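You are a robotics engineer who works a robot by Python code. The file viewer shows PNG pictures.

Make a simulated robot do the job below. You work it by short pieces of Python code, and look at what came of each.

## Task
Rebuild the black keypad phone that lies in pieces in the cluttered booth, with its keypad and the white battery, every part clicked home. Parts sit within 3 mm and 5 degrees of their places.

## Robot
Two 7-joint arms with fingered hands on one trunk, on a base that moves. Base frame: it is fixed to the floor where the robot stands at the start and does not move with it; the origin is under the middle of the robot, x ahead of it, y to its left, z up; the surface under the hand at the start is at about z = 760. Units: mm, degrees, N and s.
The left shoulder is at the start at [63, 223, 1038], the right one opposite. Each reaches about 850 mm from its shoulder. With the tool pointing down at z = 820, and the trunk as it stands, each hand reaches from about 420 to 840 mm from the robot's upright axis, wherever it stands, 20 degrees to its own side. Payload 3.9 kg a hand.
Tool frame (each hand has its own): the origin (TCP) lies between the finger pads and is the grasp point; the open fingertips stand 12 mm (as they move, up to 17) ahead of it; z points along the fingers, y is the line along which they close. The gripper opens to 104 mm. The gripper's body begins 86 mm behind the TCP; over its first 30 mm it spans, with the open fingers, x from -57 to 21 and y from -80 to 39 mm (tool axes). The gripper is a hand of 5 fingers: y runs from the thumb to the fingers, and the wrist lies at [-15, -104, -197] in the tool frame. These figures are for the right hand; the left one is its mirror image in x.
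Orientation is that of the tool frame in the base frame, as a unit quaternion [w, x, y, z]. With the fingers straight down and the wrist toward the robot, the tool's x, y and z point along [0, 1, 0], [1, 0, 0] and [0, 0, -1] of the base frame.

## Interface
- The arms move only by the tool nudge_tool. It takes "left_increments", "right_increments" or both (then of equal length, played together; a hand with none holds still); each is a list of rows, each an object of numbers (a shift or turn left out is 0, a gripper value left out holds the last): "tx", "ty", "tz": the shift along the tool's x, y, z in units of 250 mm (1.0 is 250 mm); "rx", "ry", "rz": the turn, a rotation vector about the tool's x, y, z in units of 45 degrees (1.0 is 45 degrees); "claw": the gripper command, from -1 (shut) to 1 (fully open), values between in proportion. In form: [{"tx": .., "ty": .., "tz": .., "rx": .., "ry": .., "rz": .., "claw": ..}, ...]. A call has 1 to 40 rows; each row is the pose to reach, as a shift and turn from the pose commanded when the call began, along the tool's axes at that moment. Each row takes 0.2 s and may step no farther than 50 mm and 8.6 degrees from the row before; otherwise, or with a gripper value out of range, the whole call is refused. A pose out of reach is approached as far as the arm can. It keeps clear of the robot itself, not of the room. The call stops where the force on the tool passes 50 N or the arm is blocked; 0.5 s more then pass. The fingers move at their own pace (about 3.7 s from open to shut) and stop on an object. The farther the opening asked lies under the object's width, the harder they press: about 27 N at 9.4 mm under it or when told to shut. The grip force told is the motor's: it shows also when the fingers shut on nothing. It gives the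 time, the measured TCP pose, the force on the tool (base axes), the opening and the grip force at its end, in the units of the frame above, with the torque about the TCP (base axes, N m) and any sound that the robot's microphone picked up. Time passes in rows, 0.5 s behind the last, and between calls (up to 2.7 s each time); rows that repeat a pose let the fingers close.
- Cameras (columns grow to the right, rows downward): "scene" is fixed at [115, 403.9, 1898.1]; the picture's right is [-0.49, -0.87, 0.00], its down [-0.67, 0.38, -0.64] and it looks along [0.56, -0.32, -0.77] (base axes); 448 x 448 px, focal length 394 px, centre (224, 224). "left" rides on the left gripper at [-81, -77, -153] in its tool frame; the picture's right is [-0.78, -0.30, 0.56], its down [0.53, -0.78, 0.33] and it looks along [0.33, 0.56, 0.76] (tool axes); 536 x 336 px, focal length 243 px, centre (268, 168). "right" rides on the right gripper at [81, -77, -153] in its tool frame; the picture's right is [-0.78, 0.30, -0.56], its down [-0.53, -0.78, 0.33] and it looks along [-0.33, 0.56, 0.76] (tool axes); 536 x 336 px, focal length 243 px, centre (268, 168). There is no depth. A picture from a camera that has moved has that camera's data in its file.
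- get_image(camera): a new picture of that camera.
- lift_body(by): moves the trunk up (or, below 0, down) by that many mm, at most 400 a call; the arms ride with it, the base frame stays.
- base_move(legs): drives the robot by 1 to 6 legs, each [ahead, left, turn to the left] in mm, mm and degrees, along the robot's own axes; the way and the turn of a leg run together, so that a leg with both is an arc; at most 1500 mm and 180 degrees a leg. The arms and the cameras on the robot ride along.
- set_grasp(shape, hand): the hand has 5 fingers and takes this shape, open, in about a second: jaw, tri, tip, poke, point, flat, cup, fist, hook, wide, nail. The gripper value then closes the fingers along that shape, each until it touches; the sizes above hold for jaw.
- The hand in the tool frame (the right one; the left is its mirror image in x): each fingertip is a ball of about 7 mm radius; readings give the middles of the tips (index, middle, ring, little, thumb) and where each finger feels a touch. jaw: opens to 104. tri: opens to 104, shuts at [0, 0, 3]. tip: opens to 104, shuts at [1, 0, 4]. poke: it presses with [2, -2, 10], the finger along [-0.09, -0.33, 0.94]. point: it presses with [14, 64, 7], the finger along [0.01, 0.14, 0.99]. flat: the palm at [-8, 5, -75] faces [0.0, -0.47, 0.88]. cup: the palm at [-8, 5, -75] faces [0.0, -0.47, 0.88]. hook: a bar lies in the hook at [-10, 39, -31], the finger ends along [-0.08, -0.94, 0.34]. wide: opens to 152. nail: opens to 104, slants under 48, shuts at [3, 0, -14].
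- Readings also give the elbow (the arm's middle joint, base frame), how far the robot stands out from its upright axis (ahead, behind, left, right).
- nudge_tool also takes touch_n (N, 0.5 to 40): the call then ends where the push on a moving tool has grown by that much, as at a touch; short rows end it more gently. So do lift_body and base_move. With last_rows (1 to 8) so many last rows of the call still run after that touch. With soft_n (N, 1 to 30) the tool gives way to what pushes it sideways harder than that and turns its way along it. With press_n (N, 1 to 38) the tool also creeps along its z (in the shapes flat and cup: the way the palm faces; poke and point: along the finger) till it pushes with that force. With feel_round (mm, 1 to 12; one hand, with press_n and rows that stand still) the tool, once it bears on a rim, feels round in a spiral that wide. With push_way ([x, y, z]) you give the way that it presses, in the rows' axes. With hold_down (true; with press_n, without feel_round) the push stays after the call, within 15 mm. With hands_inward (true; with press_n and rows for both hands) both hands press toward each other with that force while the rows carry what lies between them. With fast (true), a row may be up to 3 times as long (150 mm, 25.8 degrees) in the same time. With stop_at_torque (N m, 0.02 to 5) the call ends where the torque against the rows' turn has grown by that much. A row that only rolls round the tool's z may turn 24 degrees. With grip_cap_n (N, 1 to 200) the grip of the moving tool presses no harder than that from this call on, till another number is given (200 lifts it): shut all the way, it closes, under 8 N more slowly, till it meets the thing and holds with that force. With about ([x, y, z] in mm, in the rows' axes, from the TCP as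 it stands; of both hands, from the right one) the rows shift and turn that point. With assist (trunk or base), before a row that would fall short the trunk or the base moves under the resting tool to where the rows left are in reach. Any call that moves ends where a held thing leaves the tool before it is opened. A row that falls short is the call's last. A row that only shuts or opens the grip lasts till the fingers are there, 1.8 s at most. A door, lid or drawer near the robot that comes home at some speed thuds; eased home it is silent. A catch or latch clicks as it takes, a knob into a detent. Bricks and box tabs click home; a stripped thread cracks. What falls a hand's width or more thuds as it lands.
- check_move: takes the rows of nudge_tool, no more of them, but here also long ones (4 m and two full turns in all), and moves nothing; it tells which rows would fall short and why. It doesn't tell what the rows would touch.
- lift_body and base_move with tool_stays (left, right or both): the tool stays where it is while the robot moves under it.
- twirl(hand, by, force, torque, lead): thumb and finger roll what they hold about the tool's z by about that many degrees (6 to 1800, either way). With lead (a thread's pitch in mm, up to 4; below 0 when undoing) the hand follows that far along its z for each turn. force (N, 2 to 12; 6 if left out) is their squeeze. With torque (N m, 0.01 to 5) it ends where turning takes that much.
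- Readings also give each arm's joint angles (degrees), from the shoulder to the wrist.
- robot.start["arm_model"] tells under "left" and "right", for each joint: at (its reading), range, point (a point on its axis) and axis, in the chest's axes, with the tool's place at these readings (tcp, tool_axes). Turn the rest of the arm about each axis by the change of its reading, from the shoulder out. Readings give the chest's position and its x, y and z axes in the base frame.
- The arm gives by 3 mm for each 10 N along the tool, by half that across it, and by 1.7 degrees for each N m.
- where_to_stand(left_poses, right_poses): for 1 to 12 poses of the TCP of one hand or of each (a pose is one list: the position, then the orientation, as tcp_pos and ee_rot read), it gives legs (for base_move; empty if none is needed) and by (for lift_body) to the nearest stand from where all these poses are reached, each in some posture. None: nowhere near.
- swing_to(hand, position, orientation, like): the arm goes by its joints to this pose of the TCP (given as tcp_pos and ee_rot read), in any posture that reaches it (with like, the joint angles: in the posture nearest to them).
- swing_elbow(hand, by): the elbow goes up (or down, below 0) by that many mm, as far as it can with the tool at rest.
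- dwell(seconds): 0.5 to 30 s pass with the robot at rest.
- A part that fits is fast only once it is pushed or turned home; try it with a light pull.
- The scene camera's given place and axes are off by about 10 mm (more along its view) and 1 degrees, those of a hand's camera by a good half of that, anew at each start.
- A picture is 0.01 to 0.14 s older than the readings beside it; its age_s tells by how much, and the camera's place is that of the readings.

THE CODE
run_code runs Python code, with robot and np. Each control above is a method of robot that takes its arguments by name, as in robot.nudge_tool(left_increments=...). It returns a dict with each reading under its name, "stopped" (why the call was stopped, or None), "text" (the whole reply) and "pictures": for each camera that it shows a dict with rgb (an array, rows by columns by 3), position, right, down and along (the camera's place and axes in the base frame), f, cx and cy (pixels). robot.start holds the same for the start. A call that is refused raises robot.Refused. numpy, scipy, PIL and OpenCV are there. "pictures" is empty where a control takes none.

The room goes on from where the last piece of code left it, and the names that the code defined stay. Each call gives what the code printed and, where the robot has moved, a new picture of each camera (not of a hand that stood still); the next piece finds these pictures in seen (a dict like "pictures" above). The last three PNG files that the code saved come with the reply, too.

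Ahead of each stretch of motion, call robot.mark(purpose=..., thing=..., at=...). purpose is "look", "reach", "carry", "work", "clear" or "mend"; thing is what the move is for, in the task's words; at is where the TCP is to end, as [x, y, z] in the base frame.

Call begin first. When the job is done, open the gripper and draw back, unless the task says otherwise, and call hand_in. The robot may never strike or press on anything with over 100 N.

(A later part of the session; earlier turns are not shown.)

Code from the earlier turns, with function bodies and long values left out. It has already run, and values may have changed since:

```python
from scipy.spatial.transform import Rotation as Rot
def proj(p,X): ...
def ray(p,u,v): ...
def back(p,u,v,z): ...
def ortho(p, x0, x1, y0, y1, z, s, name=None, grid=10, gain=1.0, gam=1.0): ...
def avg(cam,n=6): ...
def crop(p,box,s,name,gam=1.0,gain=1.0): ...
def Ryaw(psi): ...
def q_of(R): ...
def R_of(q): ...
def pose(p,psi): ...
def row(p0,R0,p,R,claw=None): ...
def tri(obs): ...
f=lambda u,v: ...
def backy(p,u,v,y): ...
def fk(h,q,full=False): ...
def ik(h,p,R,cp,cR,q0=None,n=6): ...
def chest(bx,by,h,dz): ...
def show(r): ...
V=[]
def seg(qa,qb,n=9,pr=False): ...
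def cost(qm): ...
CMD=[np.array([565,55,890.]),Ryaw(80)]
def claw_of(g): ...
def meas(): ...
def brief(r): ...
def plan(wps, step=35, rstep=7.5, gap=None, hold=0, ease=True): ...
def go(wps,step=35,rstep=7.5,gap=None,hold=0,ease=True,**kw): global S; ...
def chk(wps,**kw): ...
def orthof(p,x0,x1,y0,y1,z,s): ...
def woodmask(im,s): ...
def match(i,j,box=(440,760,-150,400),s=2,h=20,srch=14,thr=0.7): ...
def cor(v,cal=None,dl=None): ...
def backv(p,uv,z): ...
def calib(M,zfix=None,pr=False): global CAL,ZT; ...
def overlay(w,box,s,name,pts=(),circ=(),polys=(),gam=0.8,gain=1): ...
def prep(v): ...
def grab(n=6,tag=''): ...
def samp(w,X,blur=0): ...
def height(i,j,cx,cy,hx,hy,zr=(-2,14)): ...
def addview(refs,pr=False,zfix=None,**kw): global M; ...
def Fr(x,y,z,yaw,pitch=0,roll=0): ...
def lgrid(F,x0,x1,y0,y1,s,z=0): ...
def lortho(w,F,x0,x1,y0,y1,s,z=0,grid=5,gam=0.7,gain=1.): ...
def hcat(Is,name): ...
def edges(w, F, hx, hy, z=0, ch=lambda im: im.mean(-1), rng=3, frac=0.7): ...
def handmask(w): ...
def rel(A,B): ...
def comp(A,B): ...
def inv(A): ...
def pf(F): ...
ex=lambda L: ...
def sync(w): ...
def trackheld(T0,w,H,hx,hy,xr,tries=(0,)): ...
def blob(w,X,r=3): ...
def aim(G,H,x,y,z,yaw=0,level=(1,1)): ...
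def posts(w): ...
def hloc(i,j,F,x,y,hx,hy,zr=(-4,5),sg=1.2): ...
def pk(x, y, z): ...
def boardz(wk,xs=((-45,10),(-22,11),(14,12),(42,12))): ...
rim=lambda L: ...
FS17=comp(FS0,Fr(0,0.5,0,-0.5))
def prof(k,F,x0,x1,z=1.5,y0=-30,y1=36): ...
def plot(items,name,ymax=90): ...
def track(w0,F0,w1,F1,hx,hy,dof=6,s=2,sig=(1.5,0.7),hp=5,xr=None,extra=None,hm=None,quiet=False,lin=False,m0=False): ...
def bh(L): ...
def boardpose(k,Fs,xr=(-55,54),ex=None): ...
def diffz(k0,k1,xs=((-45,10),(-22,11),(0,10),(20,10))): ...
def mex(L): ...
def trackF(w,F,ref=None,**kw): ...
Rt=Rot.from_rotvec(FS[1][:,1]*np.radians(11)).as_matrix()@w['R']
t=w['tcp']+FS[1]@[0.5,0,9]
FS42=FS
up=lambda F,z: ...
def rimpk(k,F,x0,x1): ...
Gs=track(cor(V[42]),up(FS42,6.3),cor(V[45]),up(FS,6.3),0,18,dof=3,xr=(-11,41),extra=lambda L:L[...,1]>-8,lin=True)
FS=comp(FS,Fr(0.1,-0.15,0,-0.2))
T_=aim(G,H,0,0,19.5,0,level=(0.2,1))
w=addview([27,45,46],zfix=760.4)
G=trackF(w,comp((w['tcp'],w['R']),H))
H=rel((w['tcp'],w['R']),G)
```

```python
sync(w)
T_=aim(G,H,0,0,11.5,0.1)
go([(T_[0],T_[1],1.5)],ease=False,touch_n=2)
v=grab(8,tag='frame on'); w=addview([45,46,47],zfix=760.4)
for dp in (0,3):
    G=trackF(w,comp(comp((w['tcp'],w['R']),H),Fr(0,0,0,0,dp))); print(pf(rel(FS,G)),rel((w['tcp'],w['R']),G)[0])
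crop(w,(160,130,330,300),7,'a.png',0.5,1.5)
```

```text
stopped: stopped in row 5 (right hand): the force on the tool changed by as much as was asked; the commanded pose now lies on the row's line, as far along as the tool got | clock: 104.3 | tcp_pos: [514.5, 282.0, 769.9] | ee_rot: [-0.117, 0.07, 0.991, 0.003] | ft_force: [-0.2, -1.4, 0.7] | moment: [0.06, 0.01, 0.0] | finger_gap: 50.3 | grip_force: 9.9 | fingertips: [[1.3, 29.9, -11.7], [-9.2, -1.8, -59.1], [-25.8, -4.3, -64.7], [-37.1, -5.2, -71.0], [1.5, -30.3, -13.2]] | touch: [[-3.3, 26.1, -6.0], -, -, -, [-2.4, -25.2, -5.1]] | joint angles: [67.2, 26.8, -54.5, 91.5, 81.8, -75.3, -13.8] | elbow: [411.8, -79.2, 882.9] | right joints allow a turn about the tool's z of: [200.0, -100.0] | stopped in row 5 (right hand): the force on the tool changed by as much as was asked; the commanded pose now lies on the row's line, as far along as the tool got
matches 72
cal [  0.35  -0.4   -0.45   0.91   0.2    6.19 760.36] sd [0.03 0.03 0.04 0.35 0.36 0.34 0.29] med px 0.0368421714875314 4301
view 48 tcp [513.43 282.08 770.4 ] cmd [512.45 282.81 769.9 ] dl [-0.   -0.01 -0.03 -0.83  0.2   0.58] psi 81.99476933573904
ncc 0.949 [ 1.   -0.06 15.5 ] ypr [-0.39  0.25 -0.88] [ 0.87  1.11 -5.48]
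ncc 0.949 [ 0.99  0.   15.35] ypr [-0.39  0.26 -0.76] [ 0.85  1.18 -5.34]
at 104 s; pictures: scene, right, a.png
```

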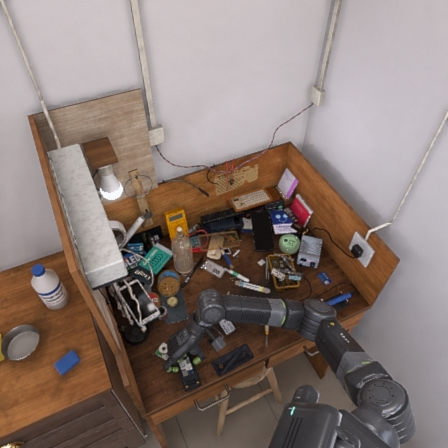

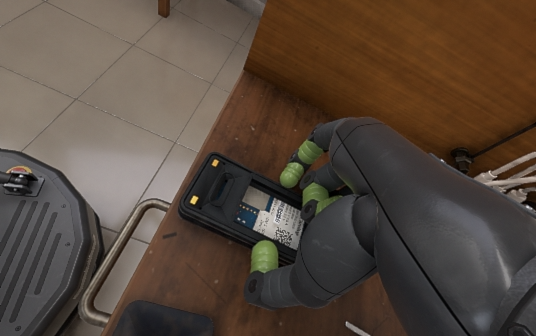

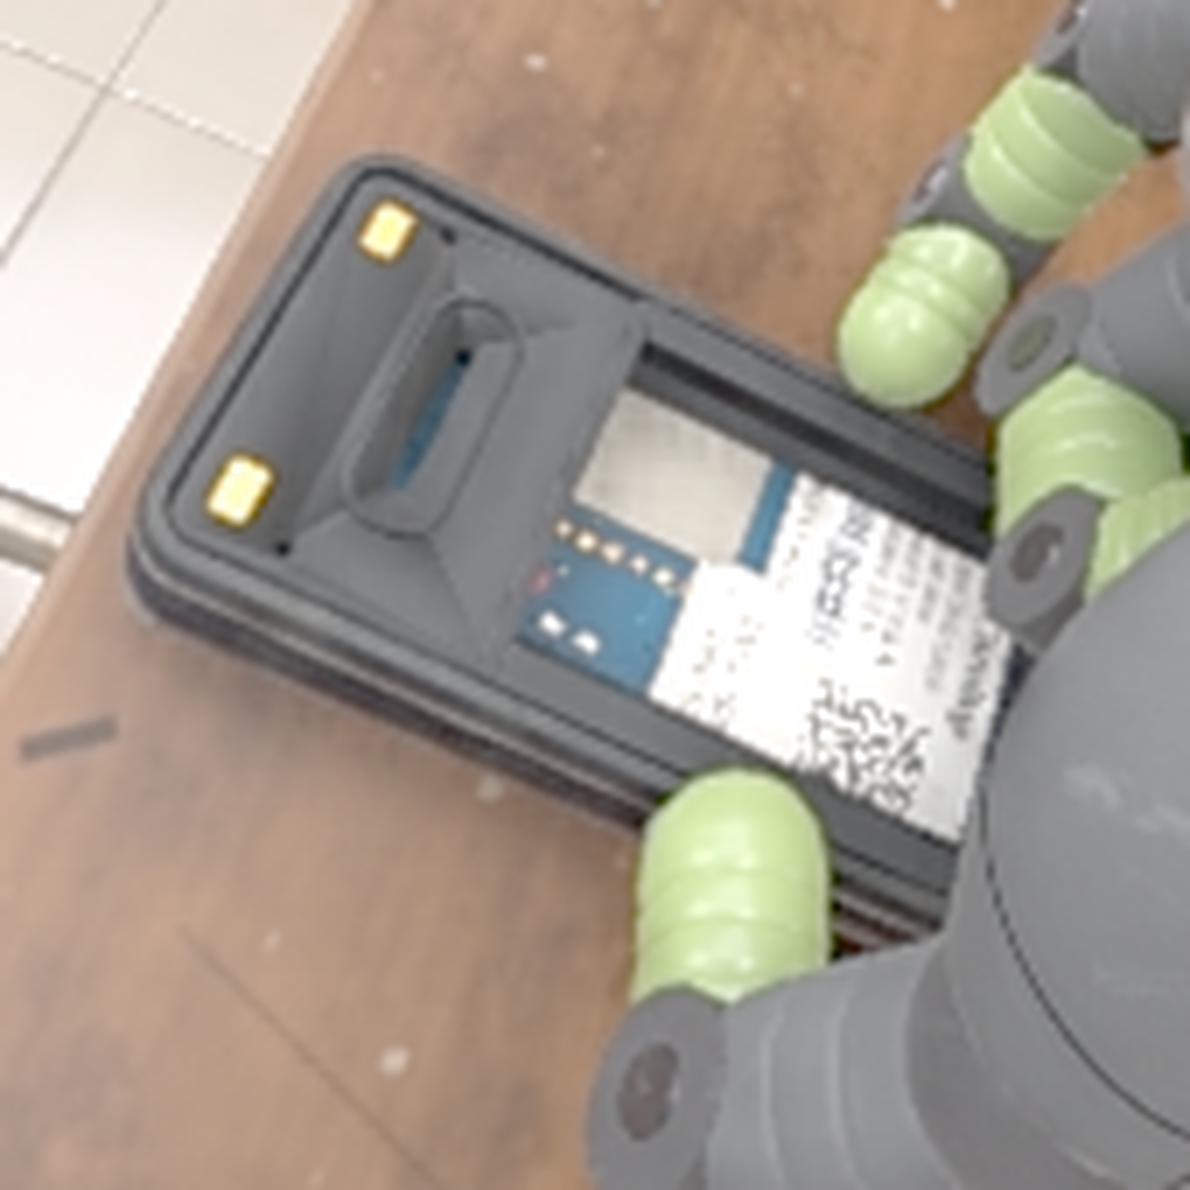

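```python
H=rel((w['tcp'],w['R']),G); sync(w)
dn=(w['R'].T@[0,0,-1.]).tolist()
robot.mark(purpose='work',thing='rear frame',at=[513,282.2,768])
S=robot.nudge_tool(right_increments=[{}]*8,press_n=12,push_way=dn,grip_cap_n=20); brief(S)
v=grab(8,tag='frame press'); w=addview([45,47,48],zfix=760.4)
G=trackF(w,comp((w['tcp'],w['R']),H)); print(pf(rel(FS,G)),rel((w['tcp'],w['R']),G)[0])
for k in (47,48,49):
    Gs=track(cor(V[46]),up(FS,6.3),cor(V[k]),up(FS,6.3),0,12,dof=3,xr=(-11,22),extra=lambda L:L[...,1]>-6,lin=True); print(k,pf(rel(FS,Gs)))
crop(w,(160,130,330,300),7,'a.png',0.5,1.5)
```

```text
stopped: None | clock: 106.1 | tcp_pos: [513.0, 281.6, 768.4] | ee_rot: [-0.115, 0.072, 0.991, 0.01] | ft_force: [-0.6, -0.3, 11.5] | mean force: [-0.34, -0.81, 9.61] | moment: [0.1, -0.05, 0.09] | finger_gap: 50.2 | grip_force: 20.1 | fingertips: [[1.3, 29.9, -11.7], [-9.2, -1.8, -59.1], [-25.8, -4.3, -64.7], [-37.1, -5.2, -71.0], [2.1, -29.6, -13.3]] | touch: [[-2.7, 25.8, -6.6], -, -, -, [-1.7, -24.3, -5.5]] | joint angles: [66.6, 26.9, -54.4, 91.6, 81.6, -74.5, -14.0] | elbow: [405.7, -83.2, 878.0] | right joints allow a turn about the tool's z of: [200.0, -100.0] | heard: snap, snap
matches 77
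cal [  0.35  -0.4   -0.45   0.92   0.2    6.19 760.37] sd [0.03 0.03 0.04 0.35 0.36 0.34 0.29] med px 0.036567095859972434 4378
view 49 tcp [513.21 282.6  768.68] cmd [513.43 282.08 770.4 ] dl [-0.04 -0.06  0.    0.18  0.08 -0.15] psi 81.75023103315262
ncc 0.953 [ 0.35  0.14 14.35] ypr [-1.15  0.46 -0.18] [ 1.32  0.9  -5.95]
ncc 0.98 47 [ 0.04 -0.03  6.3 ] ypr [-0.03  0.    0.  ]
ncc 0.967 48 [ 1.77 -1.32  6.3 ] ypr [0.61 0.   0.  ]
ncc 0.965 49 [ 0.73 -1.    6.3 ] ypr [0.35 0.   0.  ]
at 106 s; pictures: scene, a.png
```

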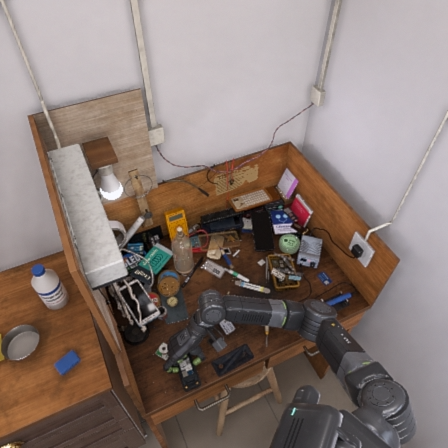

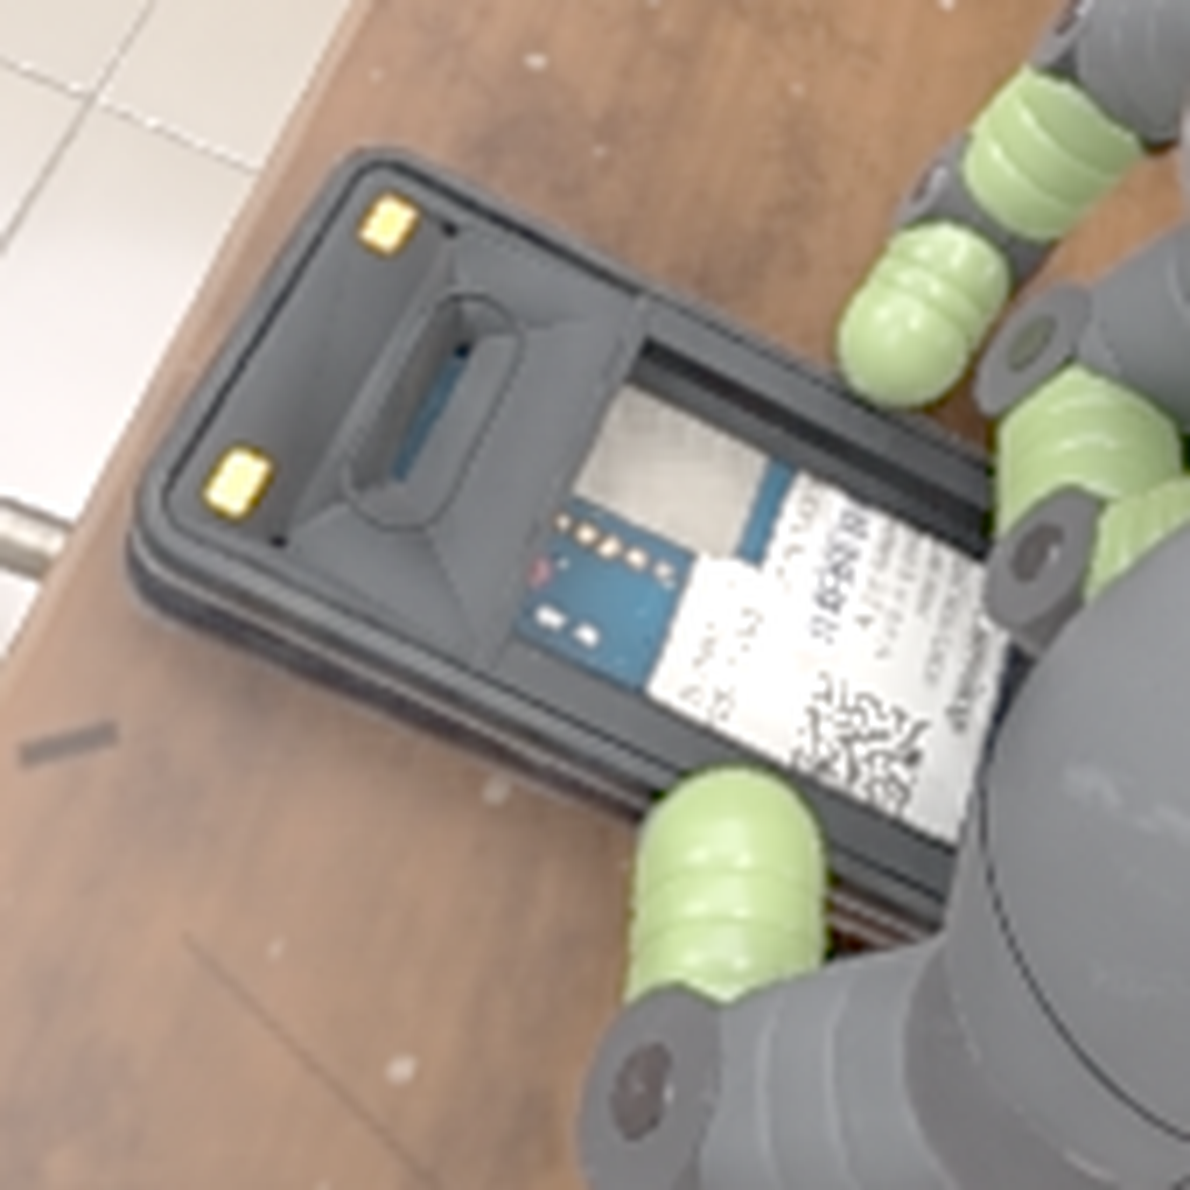

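```python
G49=G
hcat([lortho(cor(V[k]),FS,-72,30,-34,30,7,z=8,gam=0.5,gain=1.8) for k in (47,48,49)],'a.png')
plot([(f'{k} x{x}',prof(k,FS,x,x+10,z=8)) for k in (46,48,49) for x in (-52,-20)],'b.png')
crop(w,(170,170,270,260),12,'c.png',0.45,2.2)
```

```text
at 106 s; pictures: a.png, b.png, c.png
```

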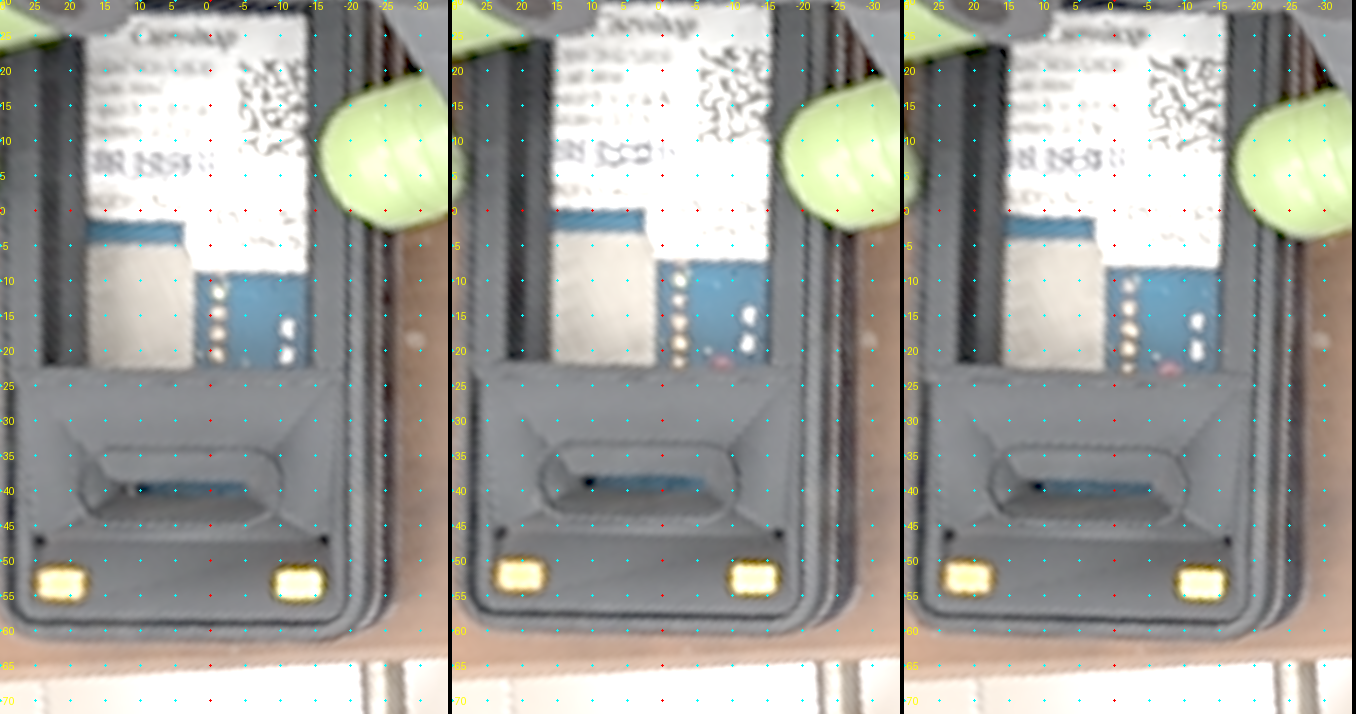

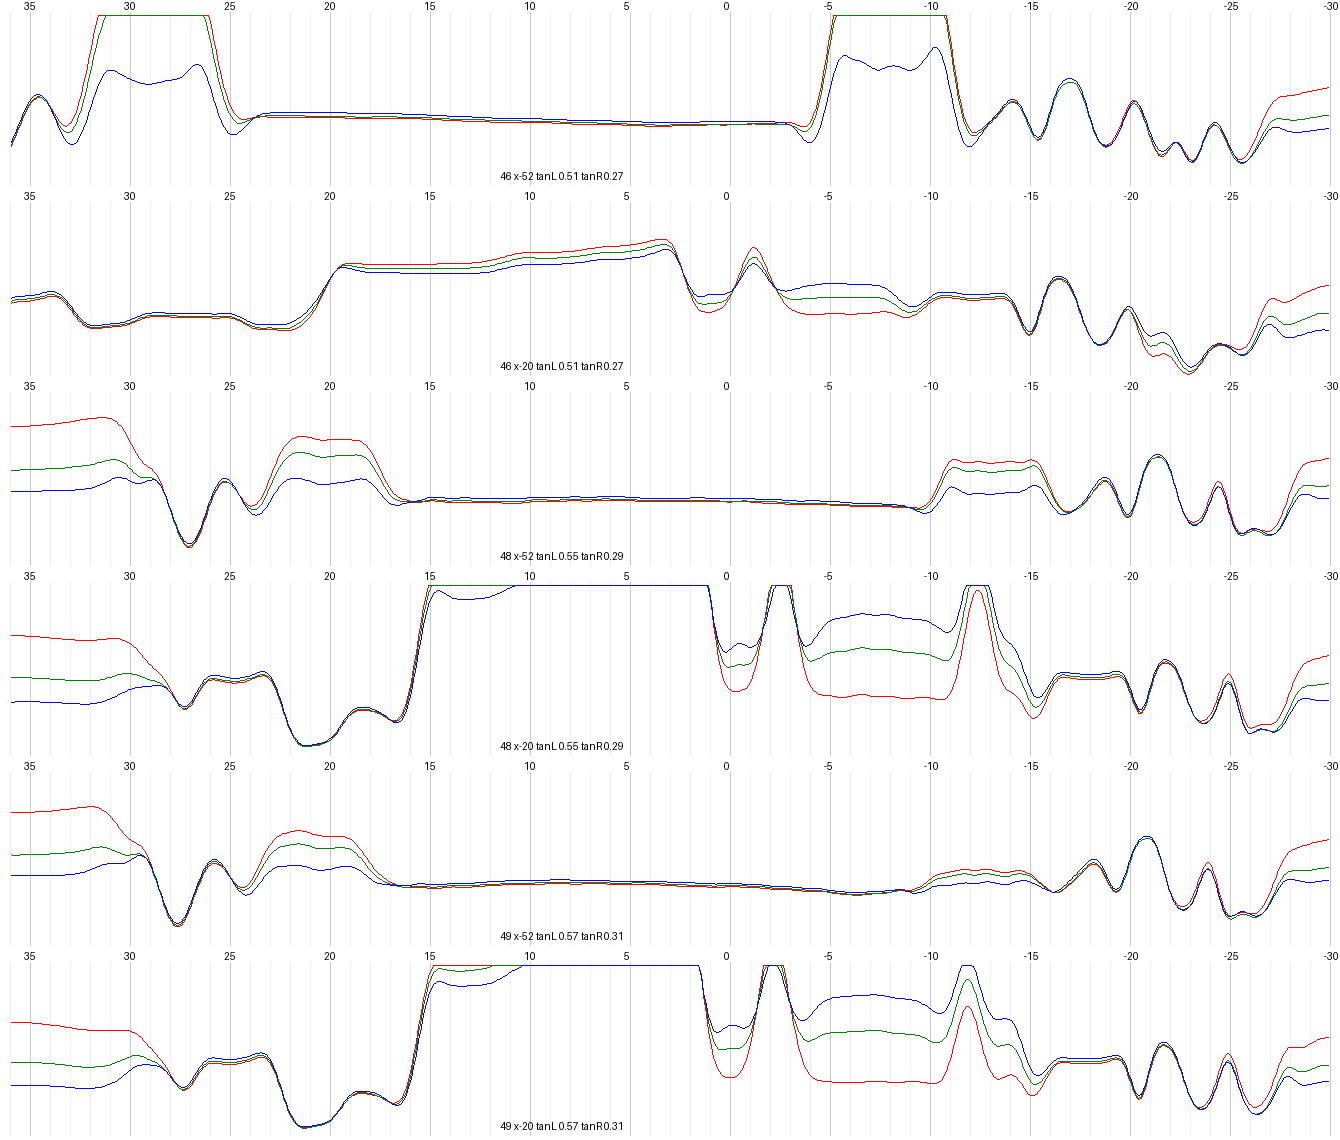

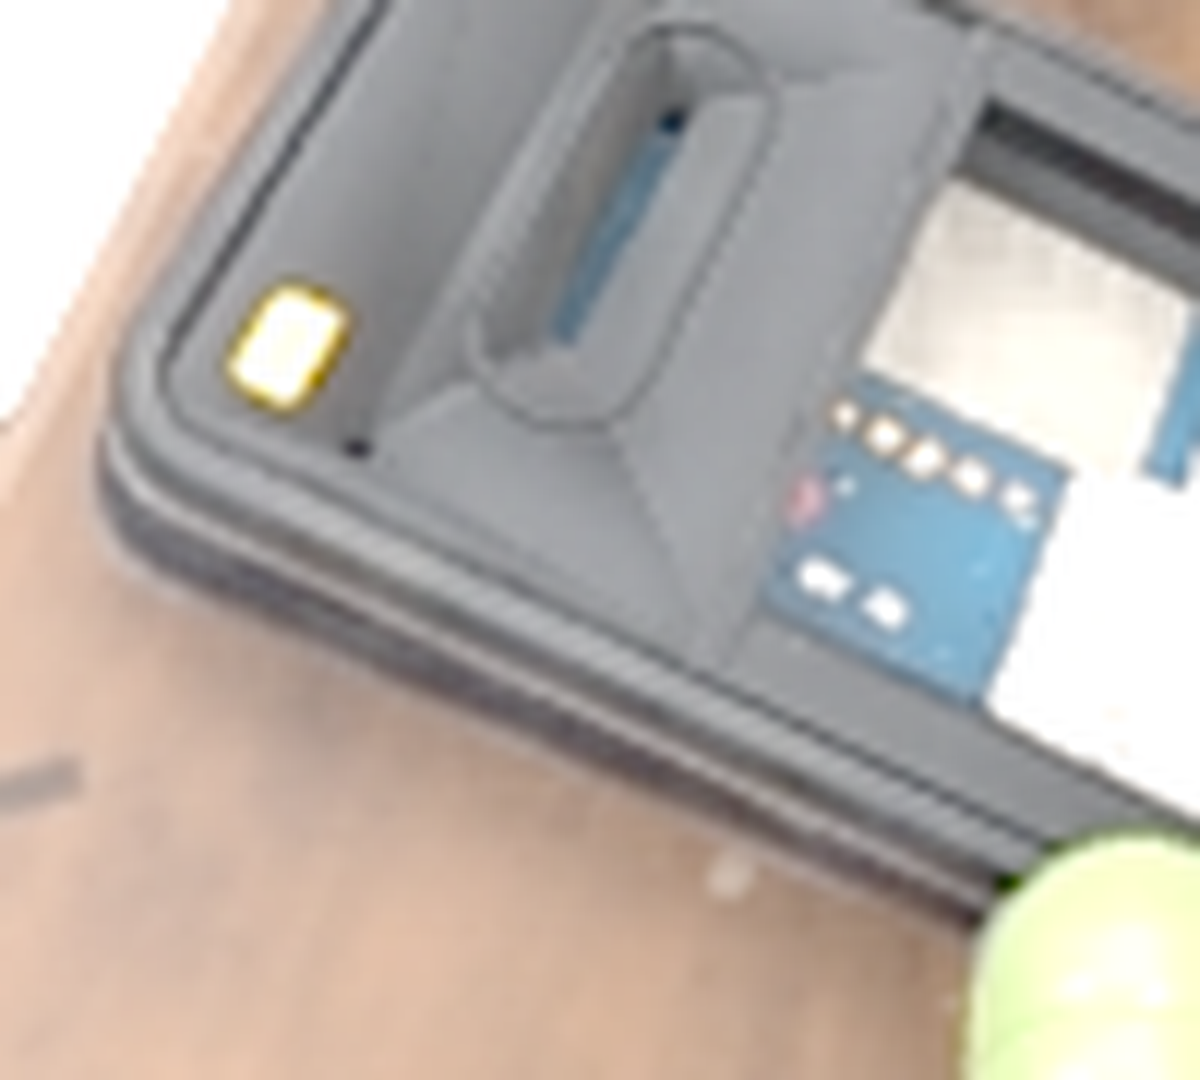

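```python
S=robot.nudge_tool(right_increments=[{}]*7,press_n=20,push_way=dn,grip_cap_n=27); brief(S)
v=grab(8,tag='frame press2'); w=addview([47,48],zfix=760.4)
G=trackF(w,G); print(pf(rel(FS,G)),rel((w['tcp'],w['R']),G)[0])
Gs=track(cor(V[46]),up(FS,6.3),w,up(FS,6.3),0,12,dof=3,xr=(-11,22),extra=lambda L:L[...,1]>-6,lin=True); print(pf(rel(FS,Gs)))
```

```text
stopped: None | clock: 107.7 | tcp_pos: [513.1, 283.6, 768.4] | ee_rot: [-0.114, 0.073, 0.991, 0.01] | ft_force: [-0.9, -1.5, 19.5] | mean force: [-1.23, -1.91, 18.38] | moment: [-0.05, -0.05, 0.07] | finger_gap: 46.7 | grip_force: 27.0 | fingertips: [[1.6, 29.5, -12.5], [-9.2, -1.8, -59.1], [-25.8, -4.3, -64.7], [-37.1, -5.2, -71.0], [1.8, -29.8, -13.9]] | touch: [[-3.2, 25.0, -7.4], -, -, -, [-1.6, -26.8, -5.9]] | joint angles: [66.6, 26.8, -54.4, 91.4, 81.3, -74.4, -14.1] | elbow: [409.2, -83.7, 877.5] | right joints allow a turn about the tool's z of: [200.0, -100.0]
matches 52
cal [  0.35  -0.4   -0.45   0.93   0.21   6.19 760.37] sd [0.03 0.03 0.04 0.34 0.36 0.33 0.29] med px 0.0365568272734284 4430
view 50 tcp [513.26 283.02 768.1 ] cmd [513.43 282.08 770.4 ] dl [-0.06 -0.08  0.   -0.05 -0.06 -0.01] psi 81.64335128344686
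ncc 0.95 [ 0.37  0.09 14.54] ypr [-1.17  0.51 -0.44] [ 1.45  0.43 -6.71]
ncc 0.961 [ 0.77 -0.96  6.3 ] ypr [0.2 0.  0. ]
at 108 s; pictures: scene, right
```

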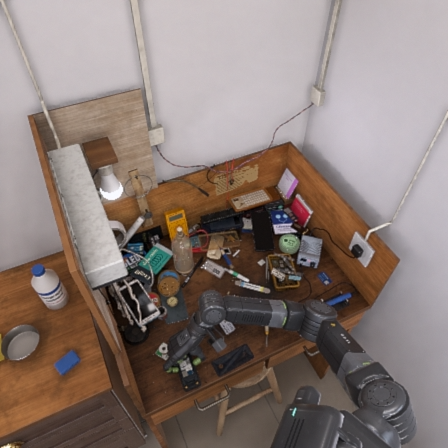

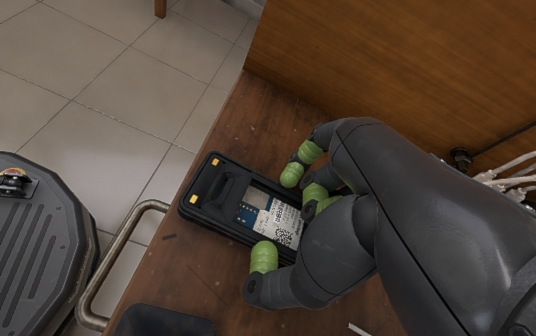

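```python
H=rel((w['tcp'],w['R']),G); G50=G; sync(w)
go([(w['tcp']+[0,0,14],CMD[1],2.5)],ease=False,grip_cap_n=15)
v=grab(8,tag='frame pull'); w=addview([47,48],zfix=760.4)
for dp in (0,-4):
    G=trackF(w,comp(comp((w['tcp'],w['R']),H),Fr(0,0,0,0,dp))); print(pf(rel(FS,G)),rel((w['tcp'],w['R']),G)[0])
hcat([lortho(cor(V[50]),G50,-66,30,-34,30,8,gam=0.5,gain=1.6),lortho(w,G,-66,30,-34,30,8,gam=0.5,gain=1.6)],'a.png')
crop(w,(160,130,330,300),7,'b.png',0.5,1.5)
```

```text
stopped: None | clock: 109.2 | tcp_pos: [512.5, 281.9, 770.9] | ee_rot: [-0.117, 0.074, 0.99, 0.004] | ft_force: [0.1, 0.1, -0.8] | moment: [0.0, 0.0, -0.01] | finger_gap: 50.0 | grip_force: 15.0 | fingertips: [[0.7, 29.1, -12.3], [-9.2, -1.8, -59.1], [-25.8, -4.3, -64.7], [-37.1, -5.2, -71.0], [2.1, -29.3, -12.5]] | touch: [[-3.0, 26.2, -5.3], -, -, -, [-2.0, -25.2, -5.2]] | joint angles: [66.9, 27.0, -54.3, 92.1, 81.4, -75.2, -13.1] | elbow: [412.0, -82.4, 880.8] | right joints allow a turn about the tool's z of: [200.0, -100.0] | heard: pop, pop
matches 53
cal [  0.35  -0.4   -0.44   0.93   0.21   6.19 760.37] sd [0.03 0.03 0.04 0.34 0.36 0.33 0.29] med px 0.03643341338352228 4483
view 51 tcp [512.42 281.66 770.74] cmd [513.26 283.02 782.1 ] dl [-0.05 -0.04  0.01 -0.12 -0.37 -0.01] psi 81.56266260220562
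ncc 0.95 [-0.46 -1.05 16.32] ypr [-1.47 -0.11 -0.59] [ 1.47  0.68 -5.83]
ncc 0.95 [-0.48 -0.92 15.99] ypr [-1.5  -0.16 -0.29] [ 1.42  0.81 -5.5 ]
at 109 s; pictures: scene, right, a.png, b.png
```

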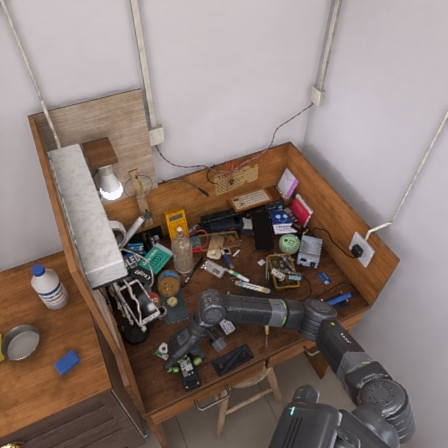

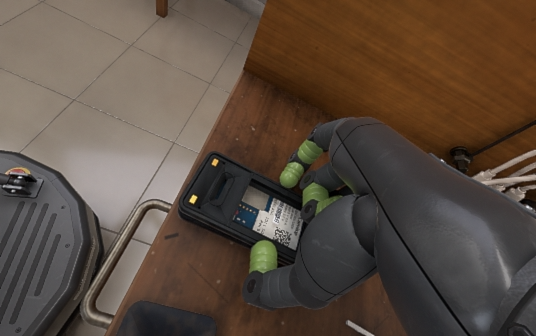

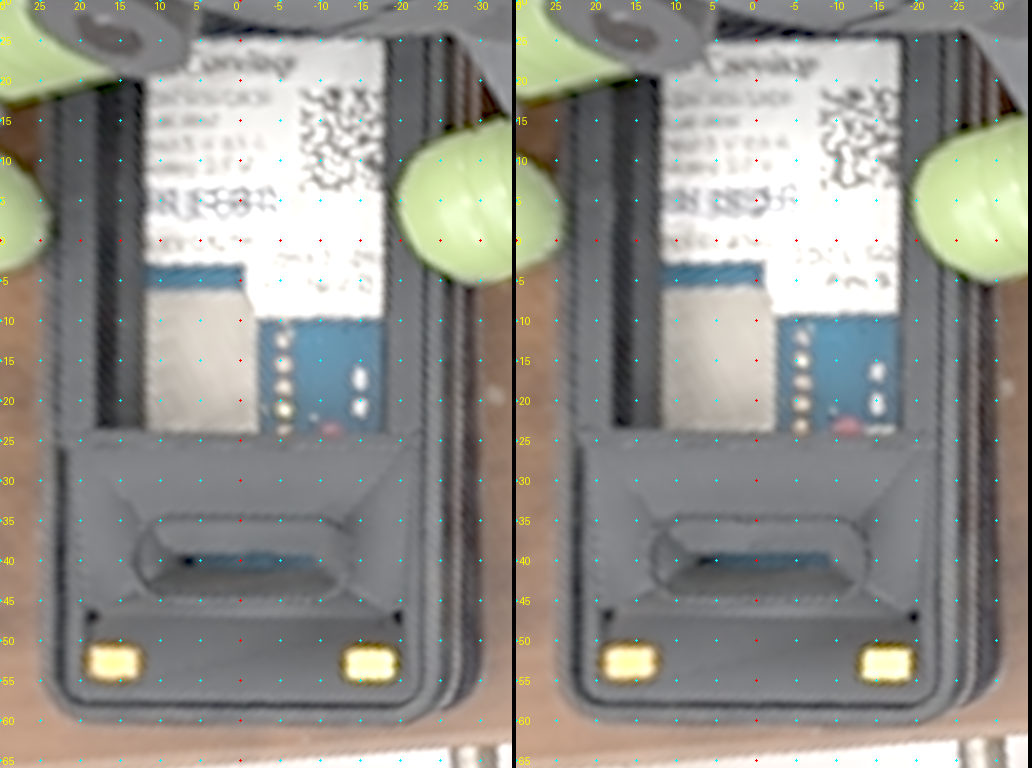

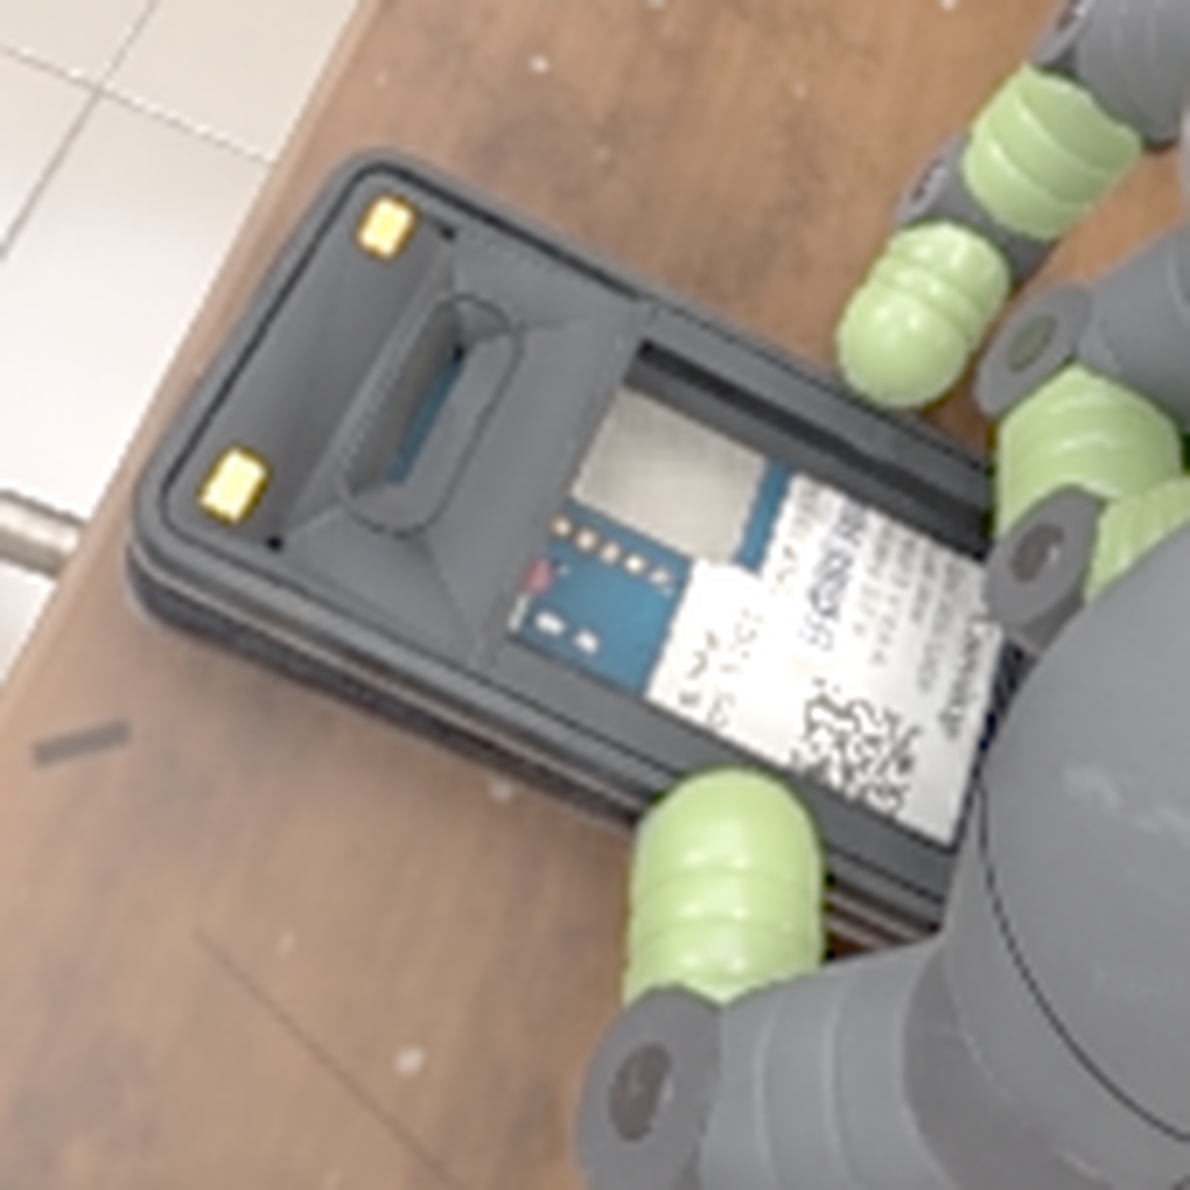

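```python
H=rel((w['tcp'],w['R']),G); sync(w)
go([(w['tcp']+[0,0,5],CMD[1],2.5)],ease=False)
v=grab(8,tag='frame pull2'); w=addview([47,48],zfix=760.4)
for dp in (0,-4):
    G=trackF(w,comp(comp((w['tcp'],w['R']),H),Fr(0,0,0,0,dp))); print(pf(rel(FS,G)),rel((w['tcp'],w['R']),G)[0])
for k in (51,52):
    Gs=track(cor(V[46]),up(FS,6.3),cor(V[k]),up(FS,6.3),0,12,dof=3,xr=(-11,22),extra=lambda L:L[...,1]>-6,lin=True); print(pf(rel(FS,Gs)))
hcat([lortho(cor(V[50]),G50,-66,30,-34,30,8,gam=0.5,gain=1.6),lortho(w,G,-66,30,-34,30,8,gam=0.5,gain=1.6)],'a.png')
crop(w,(160,130,330,300),7,'b.png',0.5,1.5)
```

```text
stopped: None | clock: 110.0 | tcp_pos: [513.6, 280.6, 777.2] | ee_rot: [-0.117, 0.074, 0.99, 0.004] | ft_force: [-0.5, -0.1, -0.4] | moment: [0.02, 0.03, -0.05] | finger_gap: 50.0 | grip_force: 15.3 | fingertips: [[0.7, 29.1, -12.3], [-9.2, -1.8, -59.1], [-25.8, -4.3, -64.7], [-37.1, -5.2, -71.0], [2.1, -29.3, -12.5]] | touch: [[-3.2, 26.4, -6.2], -, -, -, [-1.3, -25.5, -6.0]] | joint angles: [67.5, 27.0, -54.0, 92.2, 81.8, -75.8, -12.8] | elbow: [410.7, -81.9, 886.7] | right joints allow a turn about the tool's z of: [200.0, -100.0]
matches 47
cal [  0.35  -0.4   -0.44   0.92   0.23   6.23 760.34] sd [0.03 0.03 0.04 0.34 0.36 0.33 0.29] med px 0.03634866212138251 4530
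view 52 tcp [513.2  281.41 776.86] cmd [512.42 281.66 775.74] dl [-0.01  0.04 -0.02 -0.63  0.07 -0.39] psi 81.5681692027767
ncc 0.947 [ 0.33 -1.1  22.18] ypr [-1.49 -0.1  -0.34] [ 1.44  0.78 -5.56]
ncc 0.947 [ 0.34 -1.18 22.38] ypr [-1.49 -0.11 -0.5 ] [ 1.47  0.7  -5.76]
ncc 0.967 [ 0.44 -1.95  6.3 ] ypr [0.12 0.   0.  ]
ncc 0.983 [ 0.48 -2.04  6.3 ] ypr [-0.06  0.    0.  ]
at 110 s; pictures: scene, right, a.png, b.png
```

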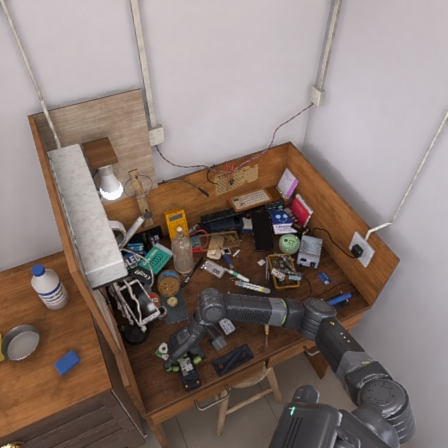

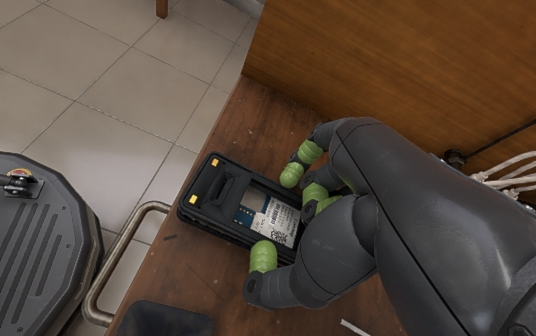

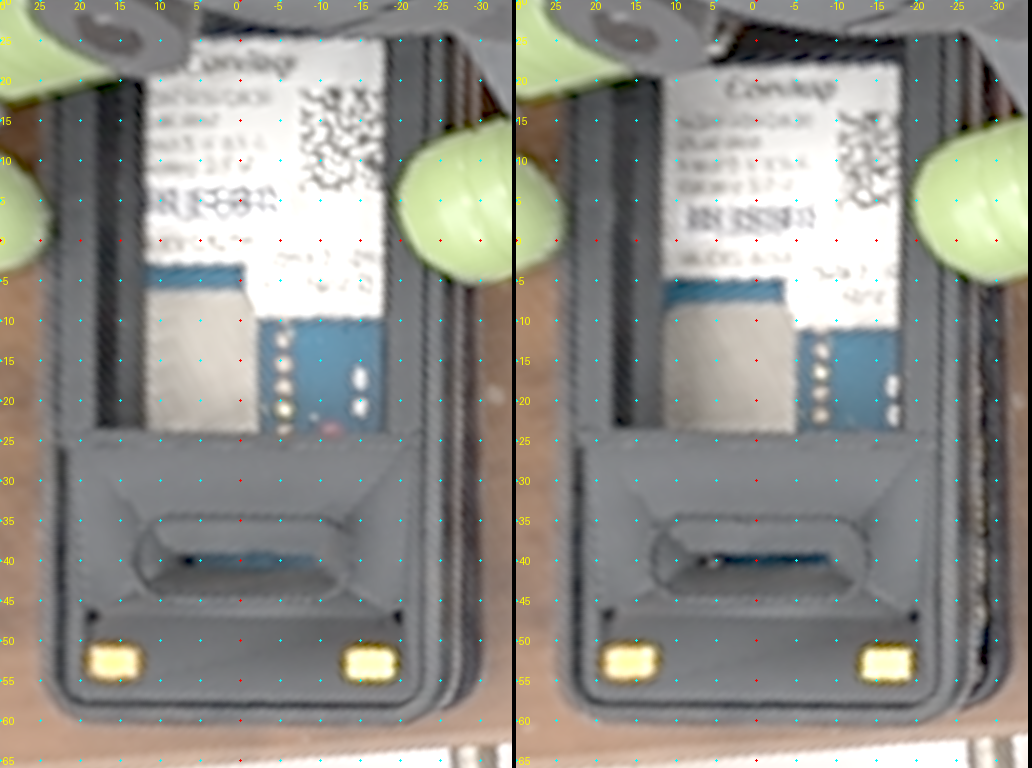

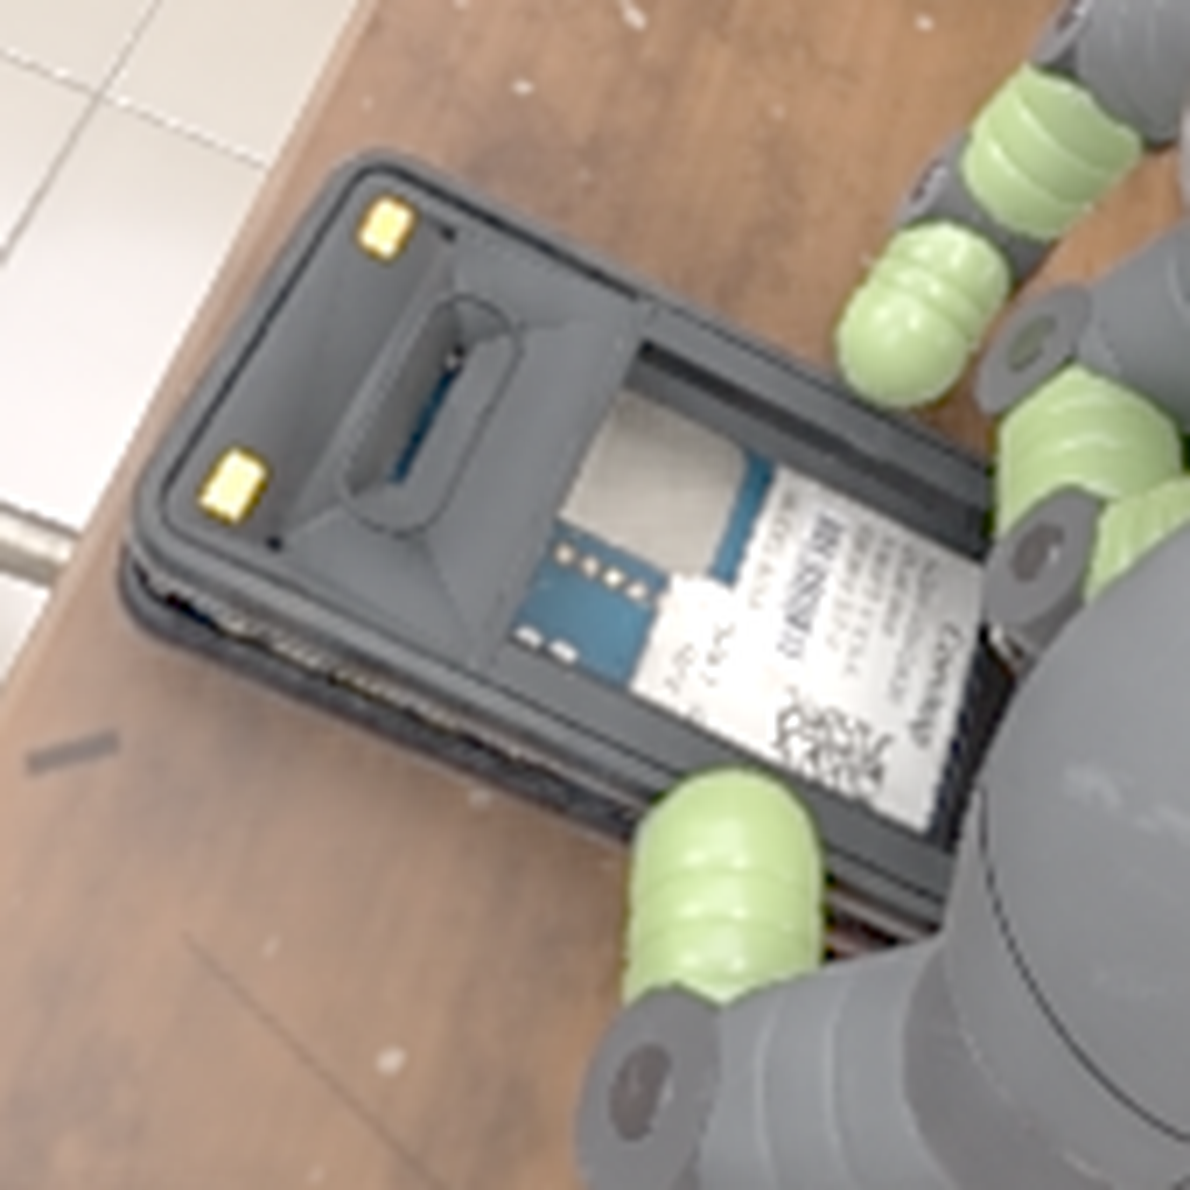

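```python
cm=lambda L:(L[...,1]<-24.3)|((L[...,0]<-60.5)&(L[...,1]<-14))|(np.hypot(L[...,0]+53,L[...,1]+17.5)>7)&(L[...,0]<-53)&(L[...,1]<-17.5)
for k,dy in ((47,0),(48,-1.2),(49,-0.6),(51,-1.6),(52,-1.6)):
    Gs=track(cor(V[46]),up(FS,3),cor(V[k]),comp(FS,Fr(0.3,dy,3,0)),0,29,dof=3,xr=(-64,-8),extra=lambda L:cm(L-[0,0.8,0]),lin=True,sig=(0.8,0.5)); print(k,pf(rel(FS,Gs)), rel(FS,comp(Gs,Fr(-50,0,0,0)))[0])
plot([(f'{k} x{x}',prof(k,FS,x,x+10,z=8)) for k,x in ((46,-52),(52,-52),(46,-20),(52,-20),(46,28),(52,23))],'b.png')
hcat([lortho(cor(V[k]),FS,-68,-35,-34,-8,16,z=8,gam=0.5,gain=1.8) for k in (46,47,52)],'a.png')
print(pf(rel(FS,(cor(V[52])['position'],np.eye(3)))))
```

```text
ncc 0.937 47 [ 0.01 -0.4   3.  ] ypr [-0.55  0.    0.  ] [-49.99   0.08   3.  ]
ncc 0.942 48 [ 1.07 -2.2   3.  ] ypr [-1.36  0.    0.  ] [-48.92  -1.02   3.  ]
ncc 0.952 49 [ 0.49 -1.26  3.  ] ypr [-1.04  0.    0.  ] [-49.5   -0.36   3.  ]
ncc 0.938 51 [ 0.32 -2.26  3.  ] ypr [-0.86  0.    0.  ] [-49.68  -1.51   3.  ]
ncc 0.956 52 [ 0.29 -2.26  3.  ] ypr [-0.86  0.    0.  ] [-49.7   -1.51   3.  ]
[-42.23 -73.19 179.45] ypr [7.61 0.   0.  ]
at 110 s; pictures: b.png, a.png
```

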